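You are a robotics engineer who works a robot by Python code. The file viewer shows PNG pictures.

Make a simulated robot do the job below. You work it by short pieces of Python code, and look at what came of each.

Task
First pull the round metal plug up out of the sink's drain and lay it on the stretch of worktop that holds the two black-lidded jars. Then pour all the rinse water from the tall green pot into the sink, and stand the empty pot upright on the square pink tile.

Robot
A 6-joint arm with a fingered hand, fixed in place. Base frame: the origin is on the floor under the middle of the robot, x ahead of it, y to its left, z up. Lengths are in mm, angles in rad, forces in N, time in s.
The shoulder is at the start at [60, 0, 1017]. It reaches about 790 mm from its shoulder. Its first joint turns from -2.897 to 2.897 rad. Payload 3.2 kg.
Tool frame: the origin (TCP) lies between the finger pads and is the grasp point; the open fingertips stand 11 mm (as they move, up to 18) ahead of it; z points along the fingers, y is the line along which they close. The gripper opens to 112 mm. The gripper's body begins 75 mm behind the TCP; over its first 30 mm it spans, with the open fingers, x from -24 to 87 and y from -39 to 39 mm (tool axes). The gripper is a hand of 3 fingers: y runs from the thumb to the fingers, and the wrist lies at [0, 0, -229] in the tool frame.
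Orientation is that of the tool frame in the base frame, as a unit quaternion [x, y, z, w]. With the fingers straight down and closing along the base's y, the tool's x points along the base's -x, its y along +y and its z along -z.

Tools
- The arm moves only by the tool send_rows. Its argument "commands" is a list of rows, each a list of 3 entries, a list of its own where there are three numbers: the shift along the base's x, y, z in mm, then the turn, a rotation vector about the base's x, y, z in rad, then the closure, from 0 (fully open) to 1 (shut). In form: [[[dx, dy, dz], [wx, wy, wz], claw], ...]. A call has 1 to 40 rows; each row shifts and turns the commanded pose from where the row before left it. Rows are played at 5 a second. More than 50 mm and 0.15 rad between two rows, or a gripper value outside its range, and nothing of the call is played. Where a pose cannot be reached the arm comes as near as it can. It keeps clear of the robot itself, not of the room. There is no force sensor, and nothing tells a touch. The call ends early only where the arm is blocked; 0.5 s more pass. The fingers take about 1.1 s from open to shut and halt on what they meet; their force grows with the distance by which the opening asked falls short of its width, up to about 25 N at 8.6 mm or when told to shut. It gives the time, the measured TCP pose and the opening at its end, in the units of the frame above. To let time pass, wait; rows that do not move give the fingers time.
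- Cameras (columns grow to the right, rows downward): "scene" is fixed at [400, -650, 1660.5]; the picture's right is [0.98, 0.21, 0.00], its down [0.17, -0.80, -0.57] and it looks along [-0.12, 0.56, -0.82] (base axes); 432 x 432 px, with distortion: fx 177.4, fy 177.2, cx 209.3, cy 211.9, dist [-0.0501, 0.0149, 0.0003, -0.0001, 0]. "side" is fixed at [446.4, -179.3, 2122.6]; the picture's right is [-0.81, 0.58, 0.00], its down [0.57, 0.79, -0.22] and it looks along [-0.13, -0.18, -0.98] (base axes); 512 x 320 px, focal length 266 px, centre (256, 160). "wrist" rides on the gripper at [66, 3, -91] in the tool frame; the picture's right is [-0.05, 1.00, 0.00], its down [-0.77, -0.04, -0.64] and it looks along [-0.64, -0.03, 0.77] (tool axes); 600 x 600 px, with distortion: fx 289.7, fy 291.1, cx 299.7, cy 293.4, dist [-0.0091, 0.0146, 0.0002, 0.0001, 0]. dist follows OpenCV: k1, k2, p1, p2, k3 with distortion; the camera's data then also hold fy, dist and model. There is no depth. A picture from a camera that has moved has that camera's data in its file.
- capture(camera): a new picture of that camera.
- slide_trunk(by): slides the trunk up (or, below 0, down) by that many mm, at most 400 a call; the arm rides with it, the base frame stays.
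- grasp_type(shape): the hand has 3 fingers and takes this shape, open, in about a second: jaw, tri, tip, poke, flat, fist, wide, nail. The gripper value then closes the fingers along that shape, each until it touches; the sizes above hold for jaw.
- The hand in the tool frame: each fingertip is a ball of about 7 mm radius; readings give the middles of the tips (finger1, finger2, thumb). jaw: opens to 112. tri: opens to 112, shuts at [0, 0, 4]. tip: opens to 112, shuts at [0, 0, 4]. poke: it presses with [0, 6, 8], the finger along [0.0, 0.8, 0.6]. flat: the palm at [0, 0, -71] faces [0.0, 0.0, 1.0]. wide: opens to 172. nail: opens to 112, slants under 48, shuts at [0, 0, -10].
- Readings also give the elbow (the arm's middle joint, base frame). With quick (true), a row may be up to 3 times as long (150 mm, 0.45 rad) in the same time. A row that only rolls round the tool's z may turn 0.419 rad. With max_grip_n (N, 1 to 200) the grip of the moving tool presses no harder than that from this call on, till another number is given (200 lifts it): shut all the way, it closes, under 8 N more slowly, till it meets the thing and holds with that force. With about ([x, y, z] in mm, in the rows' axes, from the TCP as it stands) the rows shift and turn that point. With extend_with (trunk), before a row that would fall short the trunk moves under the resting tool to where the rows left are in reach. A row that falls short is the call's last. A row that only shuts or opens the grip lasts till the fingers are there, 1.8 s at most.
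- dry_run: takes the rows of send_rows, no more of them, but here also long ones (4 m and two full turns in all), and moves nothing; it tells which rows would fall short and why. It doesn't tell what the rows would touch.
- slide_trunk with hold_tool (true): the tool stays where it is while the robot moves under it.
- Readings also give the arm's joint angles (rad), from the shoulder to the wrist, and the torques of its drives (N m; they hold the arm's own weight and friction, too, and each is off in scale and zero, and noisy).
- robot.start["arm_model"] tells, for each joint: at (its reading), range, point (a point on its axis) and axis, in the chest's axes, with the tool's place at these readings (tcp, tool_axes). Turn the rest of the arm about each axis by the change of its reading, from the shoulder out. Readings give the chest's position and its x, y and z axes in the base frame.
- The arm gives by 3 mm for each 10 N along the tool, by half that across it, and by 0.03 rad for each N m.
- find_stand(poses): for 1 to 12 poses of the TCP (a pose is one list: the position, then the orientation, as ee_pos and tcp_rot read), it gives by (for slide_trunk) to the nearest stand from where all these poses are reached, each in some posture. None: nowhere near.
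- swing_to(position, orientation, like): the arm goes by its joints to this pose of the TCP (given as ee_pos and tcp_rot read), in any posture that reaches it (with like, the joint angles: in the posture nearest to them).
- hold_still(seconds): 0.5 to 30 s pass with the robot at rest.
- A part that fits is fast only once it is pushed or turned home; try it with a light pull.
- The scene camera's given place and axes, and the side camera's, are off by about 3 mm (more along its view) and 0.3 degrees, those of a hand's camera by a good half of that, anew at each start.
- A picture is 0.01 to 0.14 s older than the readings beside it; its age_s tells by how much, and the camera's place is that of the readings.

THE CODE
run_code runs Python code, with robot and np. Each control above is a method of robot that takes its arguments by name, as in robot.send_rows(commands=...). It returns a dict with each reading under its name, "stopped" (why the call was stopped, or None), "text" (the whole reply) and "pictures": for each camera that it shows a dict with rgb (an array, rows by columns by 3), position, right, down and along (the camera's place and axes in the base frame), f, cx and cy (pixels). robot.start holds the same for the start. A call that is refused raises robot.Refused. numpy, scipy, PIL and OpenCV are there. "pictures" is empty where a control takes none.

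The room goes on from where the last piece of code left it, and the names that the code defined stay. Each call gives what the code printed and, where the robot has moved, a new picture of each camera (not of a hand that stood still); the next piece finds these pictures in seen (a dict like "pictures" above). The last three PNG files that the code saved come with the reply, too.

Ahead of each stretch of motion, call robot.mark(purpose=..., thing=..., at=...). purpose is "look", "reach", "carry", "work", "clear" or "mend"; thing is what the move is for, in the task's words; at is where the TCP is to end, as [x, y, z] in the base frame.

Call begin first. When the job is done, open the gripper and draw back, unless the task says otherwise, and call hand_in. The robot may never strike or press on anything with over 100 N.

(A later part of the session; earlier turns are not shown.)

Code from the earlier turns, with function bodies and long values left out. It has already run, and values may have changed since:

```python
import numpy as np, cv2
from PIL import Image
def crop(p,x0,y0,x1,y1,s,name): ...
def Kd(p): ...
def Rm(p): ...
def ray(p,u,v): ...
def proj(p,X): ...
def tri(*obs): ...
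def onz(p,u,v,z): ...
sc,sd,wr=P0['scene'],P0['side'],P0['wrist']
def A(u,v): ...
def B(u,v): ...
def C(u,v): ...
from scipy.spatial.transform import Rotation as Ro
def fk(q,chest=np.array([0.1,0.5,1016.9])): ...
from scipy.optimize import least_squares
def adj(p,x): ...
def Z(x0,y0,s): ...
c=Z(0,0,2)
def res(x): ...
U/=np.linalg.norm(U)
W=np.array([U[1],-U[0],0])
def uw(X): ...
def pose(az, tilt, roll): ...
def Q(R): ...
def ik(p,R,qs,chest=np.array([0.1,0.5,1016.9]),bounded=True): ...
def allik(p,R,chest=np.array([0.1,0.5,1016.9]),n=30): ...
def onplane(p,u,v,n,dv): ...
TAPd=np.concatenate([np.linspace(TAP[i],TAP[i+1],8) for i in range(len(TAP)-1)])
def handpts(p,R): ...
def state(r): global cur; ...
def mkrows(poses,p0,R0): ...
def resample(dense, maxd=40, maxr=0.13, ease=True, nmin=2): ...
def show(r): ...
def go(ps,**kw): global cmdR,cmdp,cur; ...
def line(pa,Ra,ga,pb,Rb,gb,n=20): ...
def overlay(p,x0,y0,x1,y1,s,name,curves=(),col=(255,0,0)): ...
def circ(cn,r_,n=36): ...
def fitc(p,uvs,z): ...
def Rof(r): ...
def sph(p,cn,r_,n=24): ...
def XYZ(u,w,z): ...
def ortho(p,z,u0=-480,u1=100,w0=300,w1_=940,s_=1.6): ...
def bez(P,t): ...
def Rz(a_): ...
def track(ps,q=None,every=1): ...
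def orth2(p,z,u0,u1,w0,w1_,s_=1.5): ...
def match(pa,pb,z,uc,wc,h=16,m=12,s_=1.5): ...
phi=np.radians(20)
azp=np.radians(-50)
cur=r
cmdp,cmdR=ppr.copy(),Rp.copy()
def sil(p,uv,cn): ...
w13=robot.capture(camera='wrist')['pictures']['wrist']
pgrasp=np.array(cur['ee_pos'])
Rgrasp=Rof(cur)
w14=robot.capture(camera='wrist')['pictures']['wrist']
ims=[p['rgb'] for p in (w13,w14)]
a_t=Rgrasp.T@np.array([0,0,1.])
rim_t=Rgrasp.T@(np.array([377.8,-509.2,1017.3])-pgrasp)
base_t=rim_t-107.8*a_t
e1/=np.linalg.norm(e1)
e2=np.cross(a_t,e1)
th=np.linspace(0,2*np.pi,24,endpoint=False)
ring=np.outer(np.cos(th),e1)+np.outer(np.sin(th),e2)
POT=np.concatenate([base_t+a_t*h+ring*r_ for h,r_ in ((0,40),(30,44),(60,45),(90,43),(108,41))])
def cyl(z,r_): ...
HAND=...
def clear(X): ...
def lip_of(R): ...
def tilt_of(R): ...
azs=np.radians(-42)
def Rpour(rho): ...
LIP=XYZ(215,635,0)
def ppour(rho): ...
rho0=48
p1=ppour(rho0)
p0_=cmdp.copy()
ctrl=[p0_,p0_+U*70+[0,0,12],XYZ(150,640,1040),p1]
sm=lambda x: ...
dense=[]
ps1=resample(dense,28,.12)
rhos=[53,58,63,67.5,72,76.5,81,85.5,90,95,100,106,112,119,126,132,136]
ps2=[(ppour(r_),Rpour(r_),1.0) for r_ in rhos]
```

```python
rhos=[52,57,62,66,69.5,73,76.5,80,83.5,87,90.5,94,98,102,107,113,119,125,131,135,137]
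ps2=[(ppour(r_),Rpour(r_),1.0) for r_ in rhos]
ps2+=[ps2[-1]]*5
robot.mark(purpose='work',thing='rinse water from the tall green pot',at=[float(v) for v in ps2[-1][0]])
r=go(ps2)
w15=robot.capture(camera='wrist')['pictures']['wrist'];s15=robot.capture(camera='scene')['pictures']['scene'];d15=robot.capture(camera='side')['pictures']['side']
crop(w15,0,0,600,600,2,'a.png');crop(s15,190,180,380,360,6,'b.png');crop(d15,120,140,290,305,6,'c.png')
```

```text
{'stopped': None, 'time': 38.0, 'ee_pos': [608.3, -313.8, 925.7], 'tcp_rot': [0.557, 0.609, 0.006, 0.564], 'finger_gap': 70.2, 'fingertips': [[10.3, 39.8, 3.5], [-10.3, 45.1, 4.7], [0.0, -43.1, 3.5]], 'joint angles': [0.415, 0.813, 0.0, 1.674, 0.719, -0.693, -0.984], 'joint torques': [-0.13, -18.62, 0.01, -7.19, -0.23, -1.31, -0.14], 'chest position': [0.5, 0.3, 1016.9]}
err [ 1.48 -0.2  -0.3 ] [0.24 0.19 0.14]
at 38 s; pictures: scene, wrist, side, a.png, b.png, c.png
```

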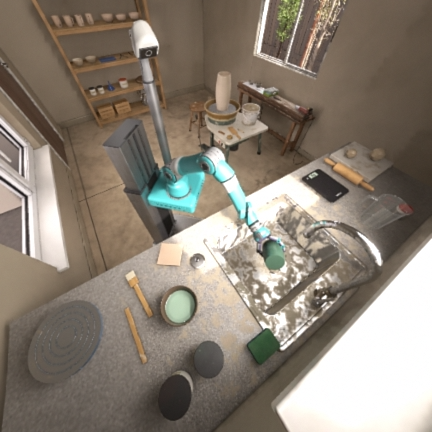

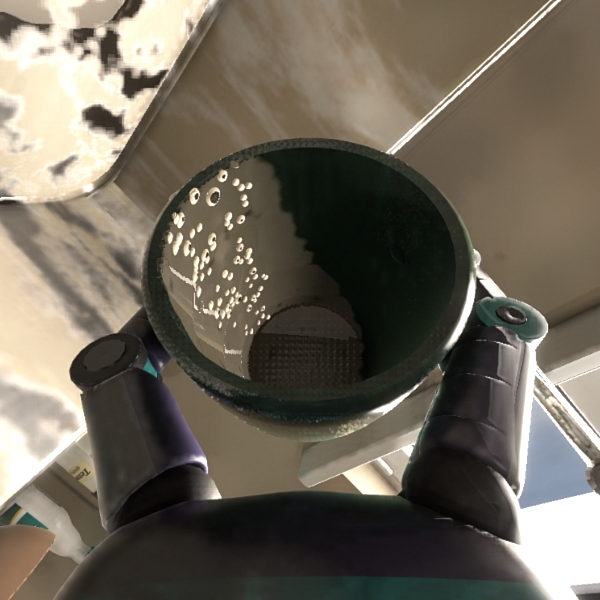

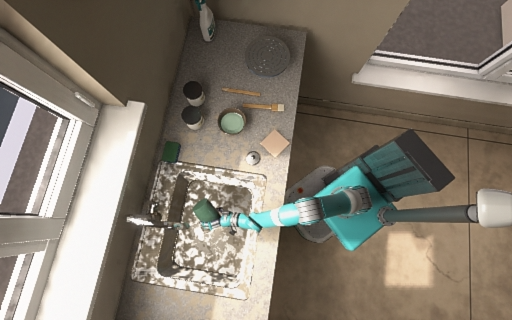

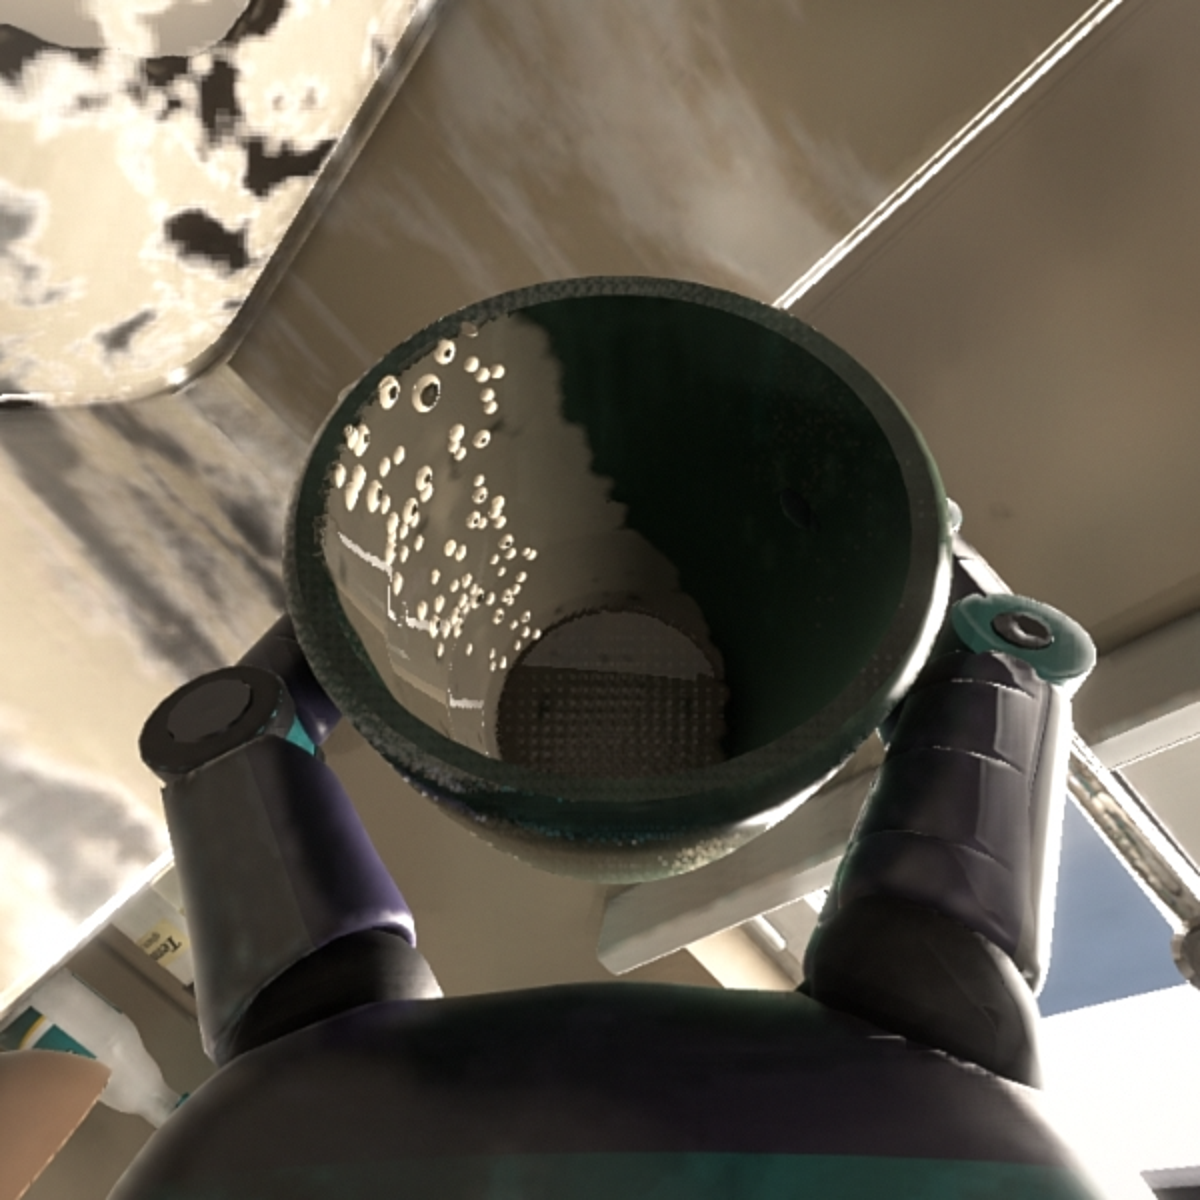

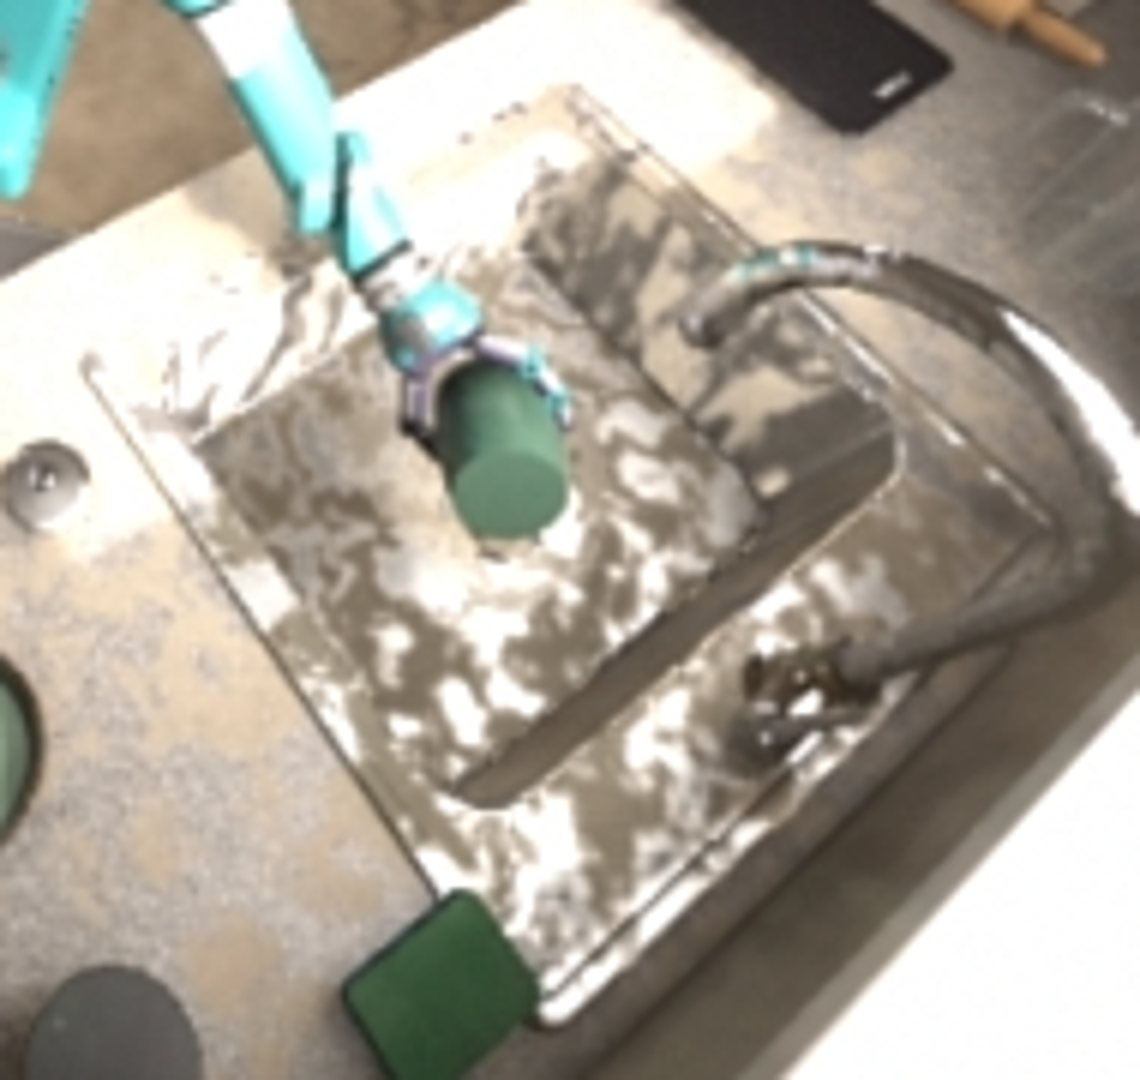

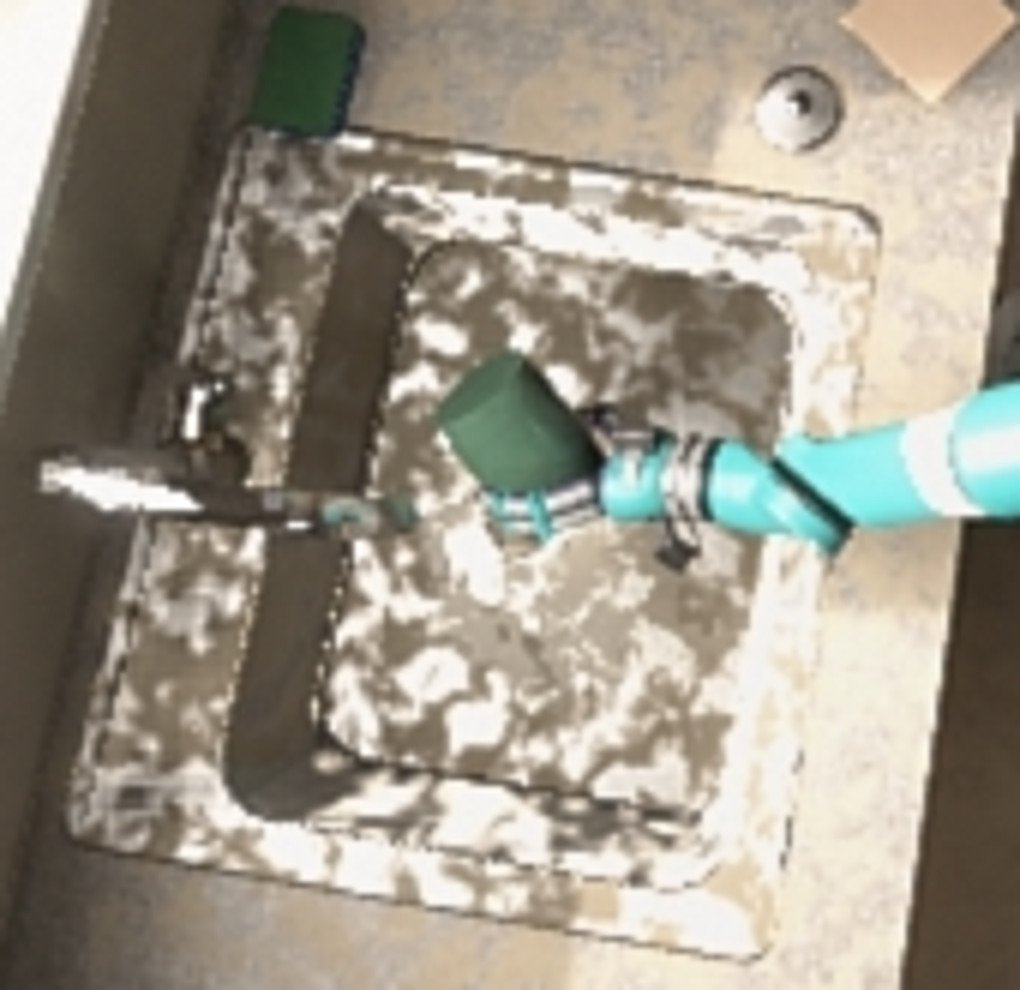

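```python
tilec=np.array([165.0,-410.8,918.])
azt=np.radians(-45)
Rt=pose(azt,np.pi/2-phi,0)
off=Rt@base_t
print(off)
pt=tilec-off;phov=pt+[0,0,22];print(pt,uw(pt))
p0_=cmdp.copy()
dense=[]
ctrl=[p0_,XYZ(200,640,1010),XYZ(200,600,1060),XYZ(-120,430,1085),phov+[0,0,45],phov]
# roll back mostly before the pot leaves the basin
N=200
for t in np.linspace(0,1,N+1):
    s_=t
    rho=137*(1-sm(t/0.42)) 
    dense.append((bez(ctrl,t),pose(azs+(azt-azs)*t,np.pi/2-np.radians(21-t),-np.radians(rho)),1.0))
ps3=resample(dense,36,.14)
plugpts=np.r_[circ([*XYZ(-85,499,0)[:2],918],34),[XYZ(-85,499,941)]]
for p,R,g in ps3:
    X=p+np.r_[POT,[base_t]]@R.T
    print(uw(p),'tilt',round(tilt_of(R)),'pot',clear(X).round(),'hand',clear(p+HAND@R.T).round(),'tap',np.linalg.norm((p+np.r_[POT,HAND]@R.T)[:,None]-TAPd[None],axis=2).min().round(),'plug',np.linalg.norm(X[:,None]-plugpts[None],axis=2).min().round())
dt=np.array([np.cos(azt),np.sin(azt),0])
ext=[(pt,Rt,1.),(pt-dt*15+[0,0,40],Rt,0),(pt-dt*35+[0,0,80],Rt,0),(pt-dt*55+[0,0,120],Rt,0)]
q_=track(ps3+ext,every=2)
print(len(ps3),robot.dry_run(commands=mkrows(ps3+ext,cmdp,cmdR))['text'])
```

```text
[ -6.57   6.11 -70.3 ]
[ 171.57 -416.91  988.3 ] [-172.9  416.4  988.3]
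[207.1 648.8 937.4] tilt 120 pot 104.0 hand 46.0 tap 124.0 plug 239.0
[205.5 646.2 949.9] tilt 116 pot 103.0 hand 53.0 tap 114.0 plug 234.0
[203.4 643.2 960. ] tilt 110 pot 100.0 hand 59.0 tap 106.0 plug 227.0
[201.1 640.2 967.9] tilt 104 pot 97.0 hand 69.0 tap 104.0 plug 219.0
[198.5 637.3 974.5] tilt 97 pot 95.0 hand 77.0 tap 102.0 plug 212.0
[195.7 634.2 980.4] tilt 90 pot 93.0 hand 81.0 tap 97.0 plug 206.0
[192.5 631.  985.8] tilt 84 pot 92.0 hand 84.0 tap 95.0 plug 200.0
[188.9 627.6 990.9] tilt 77 pot 91.0 hand 88.0 tap 96.0 plug 195.0
[185.  624.  995.6] tilt 70 pot 91.0 hand 91.0 tap 100.0 plug 190.0
[ 180.6  620.2 1000.1] tilt 63 pot 91.0 hand 95.0 tap 100.0 plug 185.0
[ 175.7  616.2 1004.5] tilt 56 pot 90.0 hand 98.0 tap 101.0 plug 181.0
[ 170.4  611.9 1008.8] tilt 49 pot 89.0 hand 101.0 tap 104.0 plug 176.0
[ 164.4  607.2 1013. ] tilt 42 pot 87.0 hand 104.0 tap 107.0 plug 171.0
[ 157.6  602.  1017.2] tilt 34 pot 84.0 hand 106.0 tap 111.0 plug 166.0
[ 149.8  596.3 1021.4] tilt 27 pot 79.0 hand 107.0 tap 117.0 plug 160.0
[ 140.6  589.8 1025.8] tilt 20 pot 75.0 hand 109.0 tap 124.0 plug 155.0
[ 129.3  582.  1030.5] tilt 13 pot 70.0 hand 112.0 tap 135.0 plug 147.0
[ 113.6  571.5 1036. ] tilt 6 pot 66.0 hand 116.0 tap 151.0 plug 138.0
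[  87.   554.4 1043.4] tilt 1 pot 62.0 hand 118.0 tap 181.0 plug 117.0
[  57.9  536.6 1049.4] tilt 1 pot 67.0 hand 124.0 tap 214.0 plug 94.0
[  28.2  519.  1053.8] tilt 1 pot 71.0 hand 128.0 tap 247.0 plug 77.0
[  -1.9  501.9 1056.7] tilt 0 pot 74.0 hand 131.0 tap 281.0 plug 63.0
[ -32.2  485.1 1058.3] tilt 0 pot 76.0 hand 133.0 tap 315.0 plug 50.0
[ -62.8  468.7 1058.2] tilt 0 pot 76.0 hand 133.0 tap 349.0 plug 47.0
[ -93.7  452.8 1056.2] tilt 0 pot 74.0 hand 131.0 tap 384.0 plug 48.0
[-124.5  437.6 1051.2] tilt 0 pot 69.0 hand 126.0 tap 418.0 plug 57.0
[-154.3  423.8 1040.3] tilt 0 pot 58.0 hand 115.0 tap 451.0 plug 63.0
[-170.9  417.  1022.2] tilt 0 pot 40.0 hand 97.0 tap 471.0 plug 62.0
[-172.9  416.4 1010.3] tilt 0 pot 28.0 hand 85.0 tap 474.0 plug 58.0
0 [207.1 648.8 937.4] [ 0.42  0.78  1.69  0.73 -0.68 -0.97] dq 0.03 e 0.0 wrist [ 195.9  435.3 1019.4]
2 [203.4 643.2 960. ] [ 0.42  0.71  1.72  0.75 -0.65 -0.78] dq 0.11 e 0.0 wrist [ 192.9  429.5 1041.8]
4 [198.5 637.3 974.5] [ 0.42  0.66  1.75  0.76 -0.63 -0.54] dq 0.13 e 0.0 wrist [ 188.5  423.5 1056.1]
6 [192.5 631.  985.8] [ 0.43  0.62  1.79  0.76 -0.62 -0.27] dq 0.13 e 0.0 wrist [ 182.8  417.1 1067.3]
8 [185.  624.  995.6] [ 0.44  0.58  1.82  0.74 -0.61 -0.  ] dq 0.14 e 0.0 wrist [ 175.6  410.1 1076.9]
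10 [ 175.7  616.2 1004.5] [ 0.46  0.53  1.87  0.72 -0.6   0.28] dq 0.14 e 0.0 wrist [ 166.8  402.3 1085.7]
12 [ 164.4  607.2 1013. ] [ 0.48  0.48  1.92  0.69 -0.6   0.57] dq 0.15 e 0.0 wrist [ 155.8  393.2 1094.1]
14 [ 149.8  596.3 1021.4] [ 0.5   0.42  1.98  0.63 -0.59  0.87] dq 0.15 e 0.0 wrist [ 141.6  382.3 1102.4]
16 [ 129.3  582.  1030.5] [ 0.55  0.35  2.05  0.55 -0.58  1.2 ] dq 0.17 e 0.0 wrist [ 121.5  367.9 1111.3]
18 [  87.   554.4 1043.4] [ 0.66  0.23  2.18  0.33 -0.57  1.58] dq 0.2 e 0.0 wrist [  80.1  340.2 1123.9]
20 [  28.2  519.  1053.8] [ 0.87  0.11  2.31 -0.06 -0.58  1.87] dq 0.21 e 0.0 wrist [  22.3  304.6 1134. ]
22 [ -32.2  485.1 1058.3] [ 1.12  0.03  2.39 -0.49 -0.66  2.19] dq 0.21 e 0.0 wrist [ -37.1  270.5 1138.1]
24 [ -93.7  452.8 1056.2] [ 1.41  0.04  2.39 -0.8  -0.83  2.42] dq 0.14 e 0.0 wrist [ -97.4  238.1 1135.6]
26 [-154.3  423.8 1040.3] [ 1.66  0.14  2.35 -0.95 -1.03  2.51] dq 0.12 e 0.0 wrist [-156.3  208.9 1119.2]
28 [-172.9  416.4 1010.3] [ 1.72  0.25  2.36 -0.89 -1.12  2.41] dq 0.05 e 0.0 wrist [-173.2  201.2 1088.6]
30 [-172.9  401.4 1028.3] [ 1.77  0.17  2.37 -0.98 -1.12  2.49] dq 0.17 e 0.0 wrist [-173.2  186.2 1106.6]
32 [-173.   361.4 1108.3] [ 1.91 -0.08  2.29 -1.29 -1.19  2.92] dq 0.22 e 0.0 wrist [-173.3  146.2 1186.6]
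29 every row is in reach
fingertips at the last pose, as now bent (base frame): [[109.0, -412.0, 1116.0], [101.0, -411.0, 1097.0], [164.0, -351.0, 1107.0]]
at 38 s; pictures: scene, wrist, side
```

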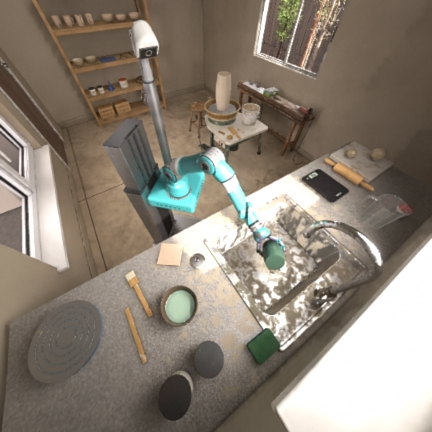

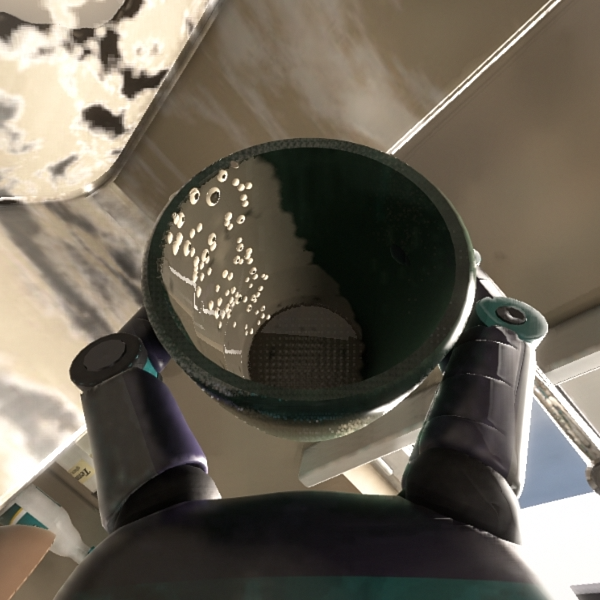

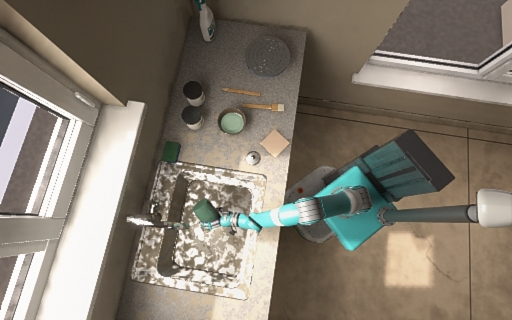

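```python
azt=np.radians(-52);Rt=pose(azt,np.pi/2-phi,0);pt=tilec-Rt@base_t;phov=pt+[0,0,18]
ctrl=[p0_,XYZ(200,640,1000),XYZ(200,600,1050),XYZ(-120,430,1075),phov+[0,0,50],phov]
dense=[(bez(ctrl,t),pose(azs+(azt-azs)*t,np.pi/2-np.radians(21-t),-np.radians(137*(1-sm(t/0.42)))),1.0) for t in np.linspace(0,1,201)]
ps3=resample(dense,34,.14)
q_=track(ps3,every=7)
d=robot.dry_run(commands=mkrows(ps3,cmdp,cmdR))['text'];print(d)
assert d.startswith('every row')
robot.mark(purpose='carry',thing='tall green pot',at=[float(v) for v in pt])
r=go(ps3)
w16=robot.capture(camera='wrist')['pictures']['wrist'];s16=robot.capture(camera='scene')['pictures']['scene'];d16=robot.capture(camera='side')['pictures']['side']
crop(w16,0,0,600,600,2,'a.png');crop(s16,135,205,225,295,10,'b.png');crop(d16,235,105,325,185,10,'c.png')
```

```text
0 [207.1 648.7 936.6] [ 0.41  0.78  1.69  0.74 -0.69 -0.97] dq 0.03 e 0.0 wrist [ 196.6  435.2 1018.5]
7 [188.3 627.1 985.3] [ 0.42  0.61  1.8   0.8  -0.64 -0.13] dq 0.14 e 0.0 wrist [ 183.6  413.1 1066.7]
14 [ 147.2  594.5 1014.7] [ 0.49  0.44  1.99  0.72 -0.63  0.89] dq 0.15 e 0.0 wrist [ 146.9  380.3 1095.6]
21 [  -8.8  498.1 1050.1] [ 0.96  0.06  2.39 -0.08 -0.62  1.89] dq 0.2 e 0.0 wrist [   0.6  283.8 1130. ]
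28 [-174.   416.3 1006.3] [ 1.66  0.21  2.43 -0.69 -1.05  2.28] dq 0.06 e 0.0 wrist [-148.1  202.7 1084.6]
every row is in reach
fingertips at the last pose, as now bent (base frame): [[143.0, -448.0, 1015.0], [136.0, -447.0, 995.0], [205.0, -394.0, 1005.0]]
{'stopped': None, 'time': 44.3, 'ee_pos': [169.8, -416.9, 1006.2], 'tcp_rot': [0.738, -0.357, 0.513, 0.254], 'finger_gap': 69.4, 'fingertips': [[10.3, 39.8, 3.5], [-10.3, 45.1, 4.7], [0.5, -41.5, 3.4]], 'joint angles': [1.662, 0.211, 0.0, 2.438, -0.688, -1.042, 2.269], 'joint torques': [-0.43, -10.11, -0.03, -5.68, 0.5, -0.86, -0.12], 'chest position': [0.3, 0.4, 1016.9]}
err [-0.98  0.76 -0.1 ] [-0.19  0.48  0.02]
at 44 s; pictures: scene, wrist, side, a.png, b.png, c.png
```

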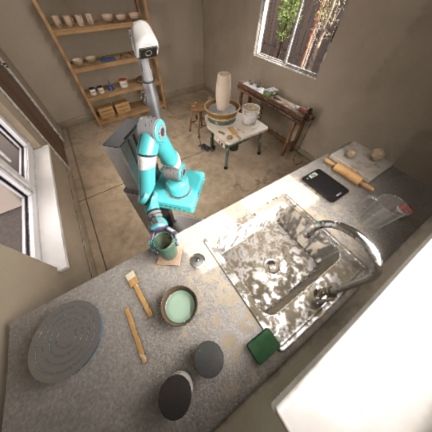

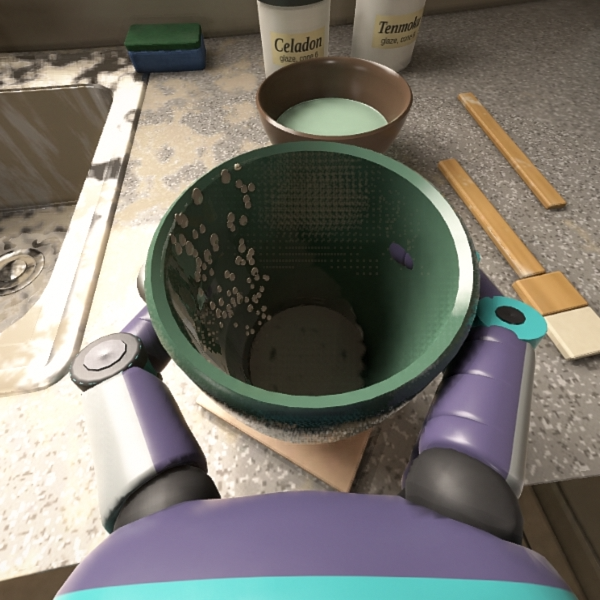

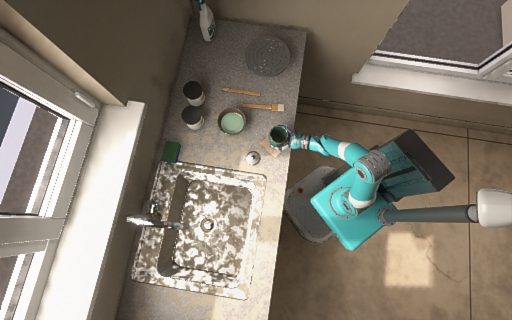

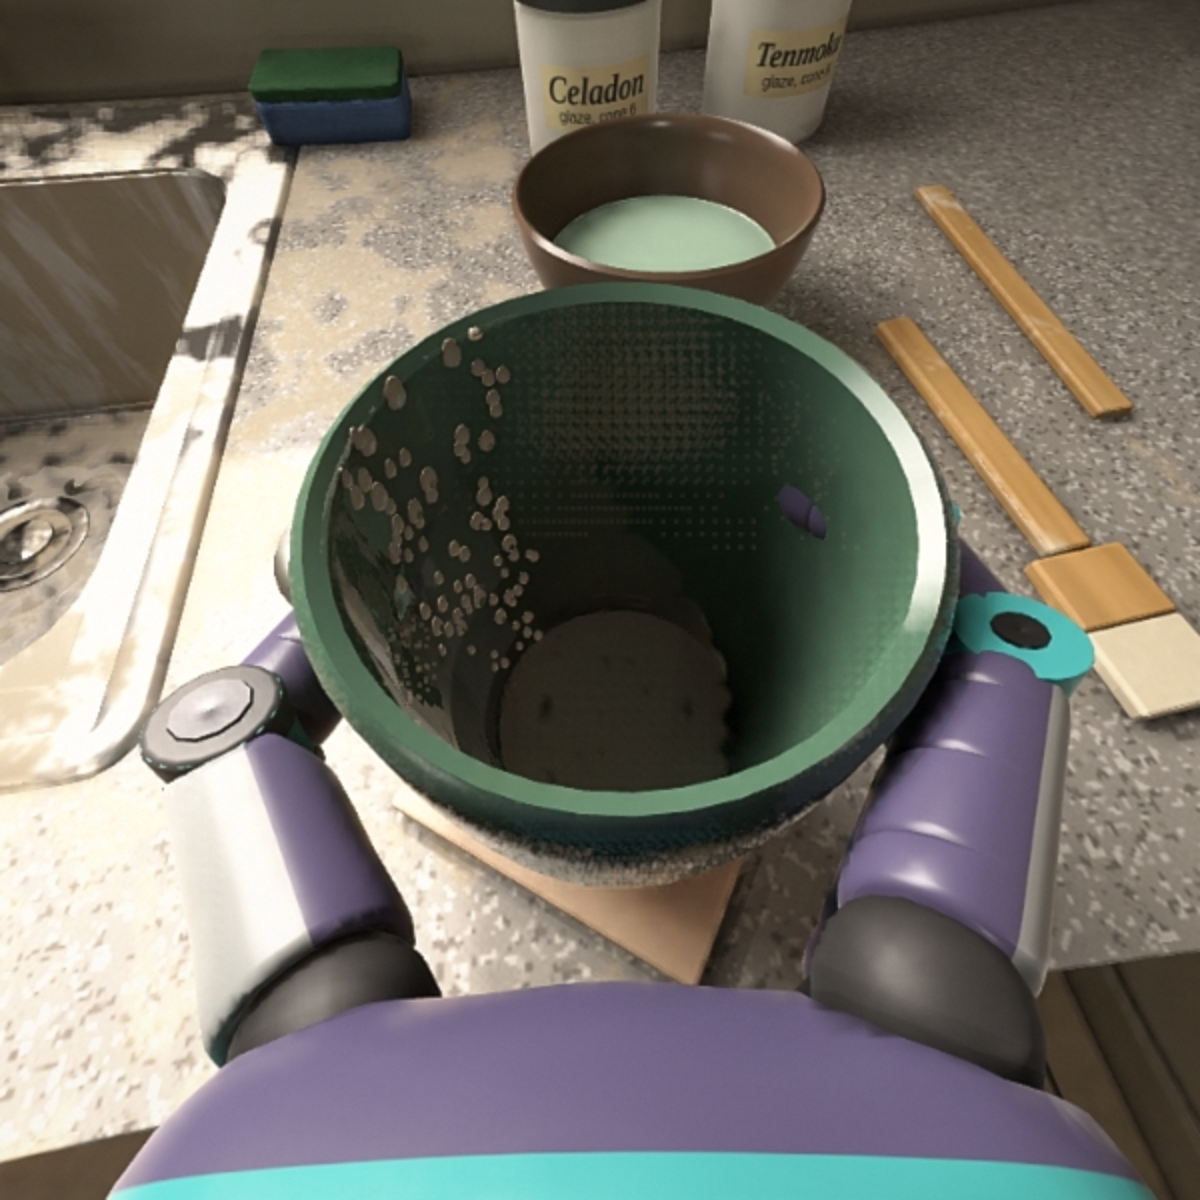

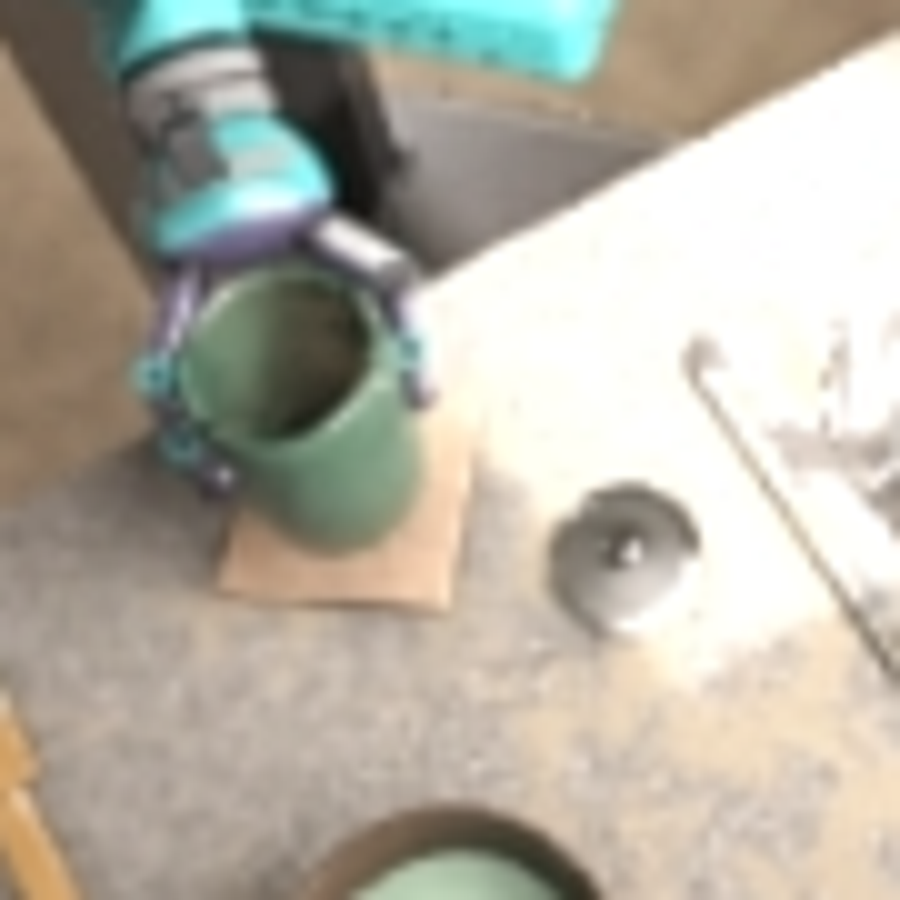

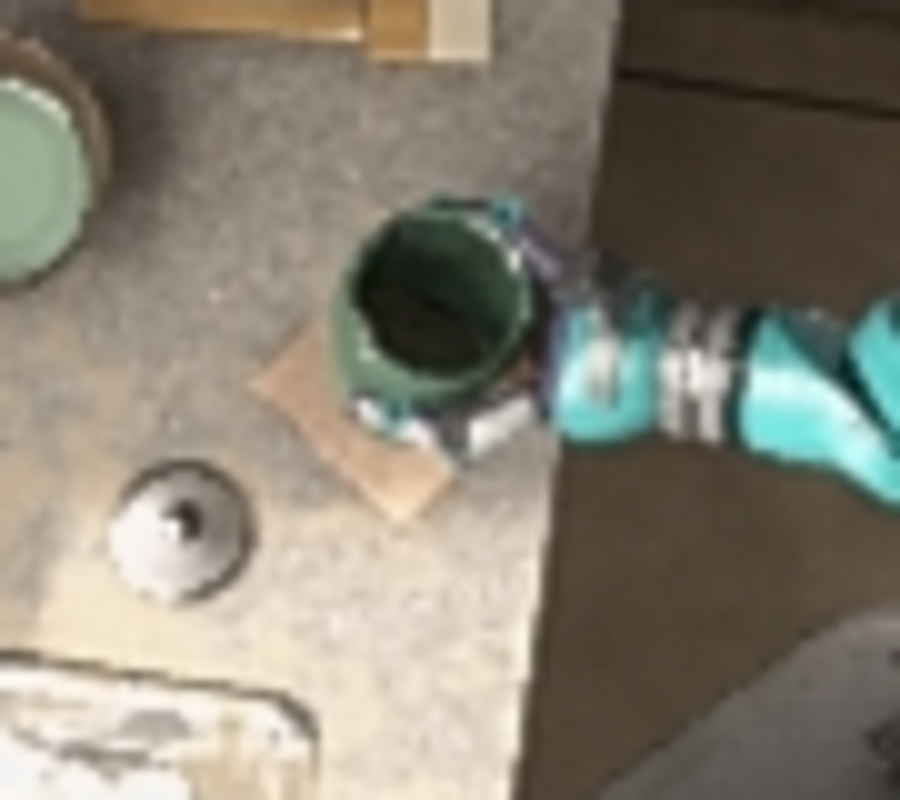

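```python
from scipy.ndimage import map_coordinates,gaussian_filter
def rimfit(p,uv0,r_=None,cn0=None):
    el=cv2.fitEllipse(np.array([c(*uv) for uv in uv0],np.float32));(ex,ey),(ea,eb),an=el;an=np.radians(an)
    g=gaussian_filter(p['rgb'][...,1].astype(float),.7);out=[]
    for t in np.linspace(0,2*np.pi,72,endpoint=False):
        d=np.array([[np.cos(an),-np.sin(an)],[np.sin(an),np.cos(an)]])@[ea/2*np.cos(t),eb/2*np.sin(t)];n=d/np.linalg.norm(d)
        ss=np.linspace(-3.5,3.5,57);q=np.array([ex,ey])+d+ss[:,None]*n
        v=map_coordinates(g,[q[:,1],q[:,0]],order=3);gr=np.gradient(v);k=gr.argmax()
        if 2<k<54 and gr[k]>.6: out.append(q[k])
    rays=np.array([ray(p,*q)[1] for q in out]);o=np.array(p['position'])
    def f(x):
        n=np.array([x[3],x[4],1]);n/=np.linalg.norm(n);t=((x[:3]-o)@n)/(rays@n)
        return np.linalg.norm(o+rays*t[:,None]-x[:3],axis=1)-r_
    s_=least_squares(f,[*cn0,0,0],loss='soft_l1',f_scale=.15);n=np.array([*s_.x[3:],1]);n/=np.linalg.norm(n)
    return s_.x[:3],n,len(out),np.median(np.abs(s_.fun))
uv13=[(322,535),(360,410),(470,325),(610,289),(760,318),(870,405),(908,520),(870,645),(760,720),(610,751),(470,722),(365,640)]
uv16=[(329,560),(370,425),(470,340),(630,302),(770,332),(875,415),(918,545),(880,675),(770,758),(620,791),(480,762),(370,670)]
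f13=rimfit(w13,uv13,35.6,[377,-510,1018]);f16=rimfit(w16,uv16,35.6,[164,-410,1044]);print(f13,'\n',f16)
print(np.degrees(f13[1][:2]),np.degrees(f16[1][:2]))
for z in (940,945): print('bottom',z,fitc(w16,[c(*uv) for uv in [(620,610),(540,640),(503,700),(500,745),(690,632),(722,680)]],z))
print('tile',onz(w16,*c(695,982),918),onz(w16,*c(394,803),918))
```

```text
(array([ 375.69, -507.7 , 1018.64]), array([-0.,  0.,  1.]), 59, np.float64(0.023608107414681)) 
 (array([ 156.76, -406.06, 1042.74]), array([-0.04,  0.02,  1.  ]), 68, np.float64(0.04020029269640446))
[-0.27  0.02] [-2.04  1.27]
bottom 940 (array([ 160.9, -409.4]), np.float64(65.5), np.float64(0.55))
bottom 945 (array([ 159.8, -408.1]), np.float64(63.5), np.float64(0.5))
tile [ 107.  -370.1  918. ] [ 202.6 -353.1  918. ]
at 44 s; pictures: none, as the robot has not moved
```

```python
n=f16[1]-f13[1]+[0,0,1];n/=np.linalg.norm(n)
basec=f16[0]-109.1*n;print(basec)
rv=np.cross(n,[0,0,1]);
tgt=np.array([163.3,-410.0,918.0])
pm=np.array(cur['ee_pos']);dcmd=cmdp-pm
def pl(f,fz):
    Rr=Ro.from_rotvec(rv*f).as_matrix();b_=basec+(tgt-basec)*[f,f,fz]
    return (b_+Rr@(pm-basec)+dcmd,Rr@cmdR,1.0)
ps=[pl(.4,.25),pl(.8,.55),pl(1,.78),pl(1,.92),pl(1,1.02)]
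robot.mark(purpose='carry',thing='tall green pot',at=[float(v) for v in ps[-1][0]])
r=go(ps)
w17=robot.capture(camera='wrist')['pictures']['wrist']
f17=rimfit(w17,uv16,35.6,[163,-410,1027]);print(f17,np.degrees(f17[1][:2]))
print('tile',onz(w17,*c(695,982),918))
```

```text
[ 160.12 -408.44  933.72]
{'stopped': None, 'time': 45.5, 'ee_pos': [175.6, -419.9, 991.2], 'tcp_rot': [0.747, -0.36, 0.501, 0.249], 'finger_gap': 69.4, 'fingertips': [[10.3, 39.8, 3.5], [-10.3, 45.1, 4.7], [0.5, -41.5, 3.4]], 'joint angles': [1.625, 0.253, 0.0, 2.428, -0.649, -1.012, 2.22], 'joint torques': [-0.25, -9.08, 0.01, -4.56, 0.34, -0.48, -0.02], 'chest position': [0.2, 0.5, 1017.0]}
err [-0.59  0.9   1.47] [-0.08 -0.03  0.09]
(array([ 164.79, -412.14, 1027.79]), array([-0.01, -0.  ,  1.  ]), 65, np.float64(0.03377116584043449)) [-0.37 -0.27]
tile [ 114.  -373.4  918. ]
at 45 s; pictures: scene, wrist, side
```

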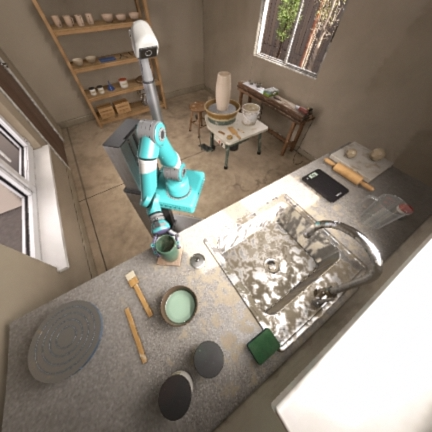

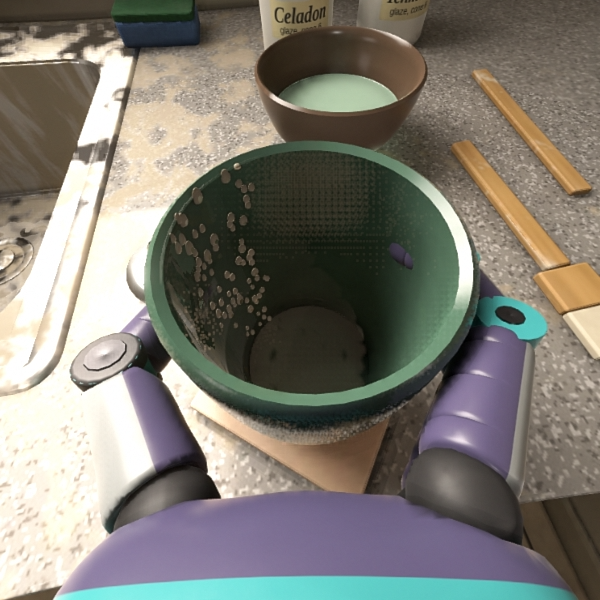

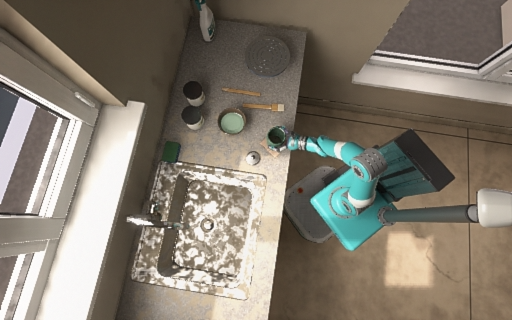

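```python
dt=np.array([np.cos(azt),np.sin(azt),0]);p0_=cmdp.copy()
ps=[(p0_,cmdR,.36),(p0_,cmdR,.22),(p0_,cmdR,0.),(p0_,cmdR,0.)]
ps+=[(p0_-dt*b_+[0,0,h_],cmdR,0.) for b_,h_ in ((3,6),(9,22),(17,46),(27,72),(38,98),(47,118),(51,126))]
track(ps,every=2)
d=robot.dry_run(commands=mkrows(ps,cmdp,cmdR))['text'];print(d)
assert d.startswith('every row')
robot.mark(purpose='clear',thing='tall green pot',at=[float(v) for v in ps[-1][0]])
r=go(ps)
w18=robot.capture(camera='wrist')['pictures']['wrist'];s18=robot.capture(camera='scene')['pictures']['scene'];d18=robot.capture(camera='side')['pictures']['side']
crop(w18,0,0,600,600,2,'a.png')
Image.fromarray(np.hstack([np.array(Image.fromarray(p['rgb'][180:430,100:400]).resize((900,750),Image.BICUBIC)) for p in (sc,s18)])).save('b.png')
Image.fromarray(np.hstack([np.array(Image.fromarray(p['rgb'][60:310,110:320]).resize((840,1000),Image.BICUBIC)) for p in (sd,d18)])).save('c.png')
```

```text
0 [-172.4  422.4  989.7] [ 1.63  0.26  2.43 -0.65 -1.01  2.22] dq 0.0 e 0.0 wrist [-145.9  211.8 1075.8]
2 [-172.4  422.4  989.7] [ 1.63  0.26  2.43 -0.65 -1.01  2.22] dq 0.0 e 0.0 wrist [-145.9  211.8 1075.8]
4 [-172.   419.4  995.7] [ 1.63  0.23  2.43 -0.68 -1.    2.24] dq 0.03 e 0.0 wrist [-145.6  208.8 1081.8]
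6 [-170.3  405.5 1035.7] [ 1.67  0.08  2.42 -0.88 -0.92  2.43] dq 0.12 e 0.0 wrist [-143.9  194.9 1121.8]
8 [-167.8  384.7 1087.7] [ 1.74 -0.1   2.36 -1.17 -0.89  2.75] dq 0.17 e 0.0 wrist [-141.3  174.1 1173.8]
10 [-166.2  371.8 1115.7] [ 1.78 -0.18  2.32 -1.32 -0.92  2.94] dq 0.05 e 0.0 wrist [-139.8  161.2 1201.8]
every row is in reach
fingertips at the last pose, as now bent (base frame): [[118.0, -411.0, 1124.0], [110.0, -409.0, 1105.0], [179.0, -358.0, 1114.0]]
{'stopped': None, 'time': 49.1, 'ee_pos': [144.1, -379.6, 1115.9], 'tcp_rot': [0.747, -0.361, 0.5, 0.249], 'finger_gap': 112.0, 'fingertips': [[10.5, 64.3, 3.9], [-10.4, 62.9, 3.6], [0.4, -64.2, 4.5]], 'joint angles': [1.777, -0.185, 0.0, 2.325, -1.323, -0.911, 2.943], 'joint torques': [-0.34, -3.67, -0.06, -5.57, 0.45, -0.09, -0.12], 'chest position': [0.1, 0.5, 1016.9]}
err [-0.69  1.01  0.17] [ 0.02  0.02 -0.02]
at 49 s; pictures: scene, wrist, side, a.png, b.png, c.png
```

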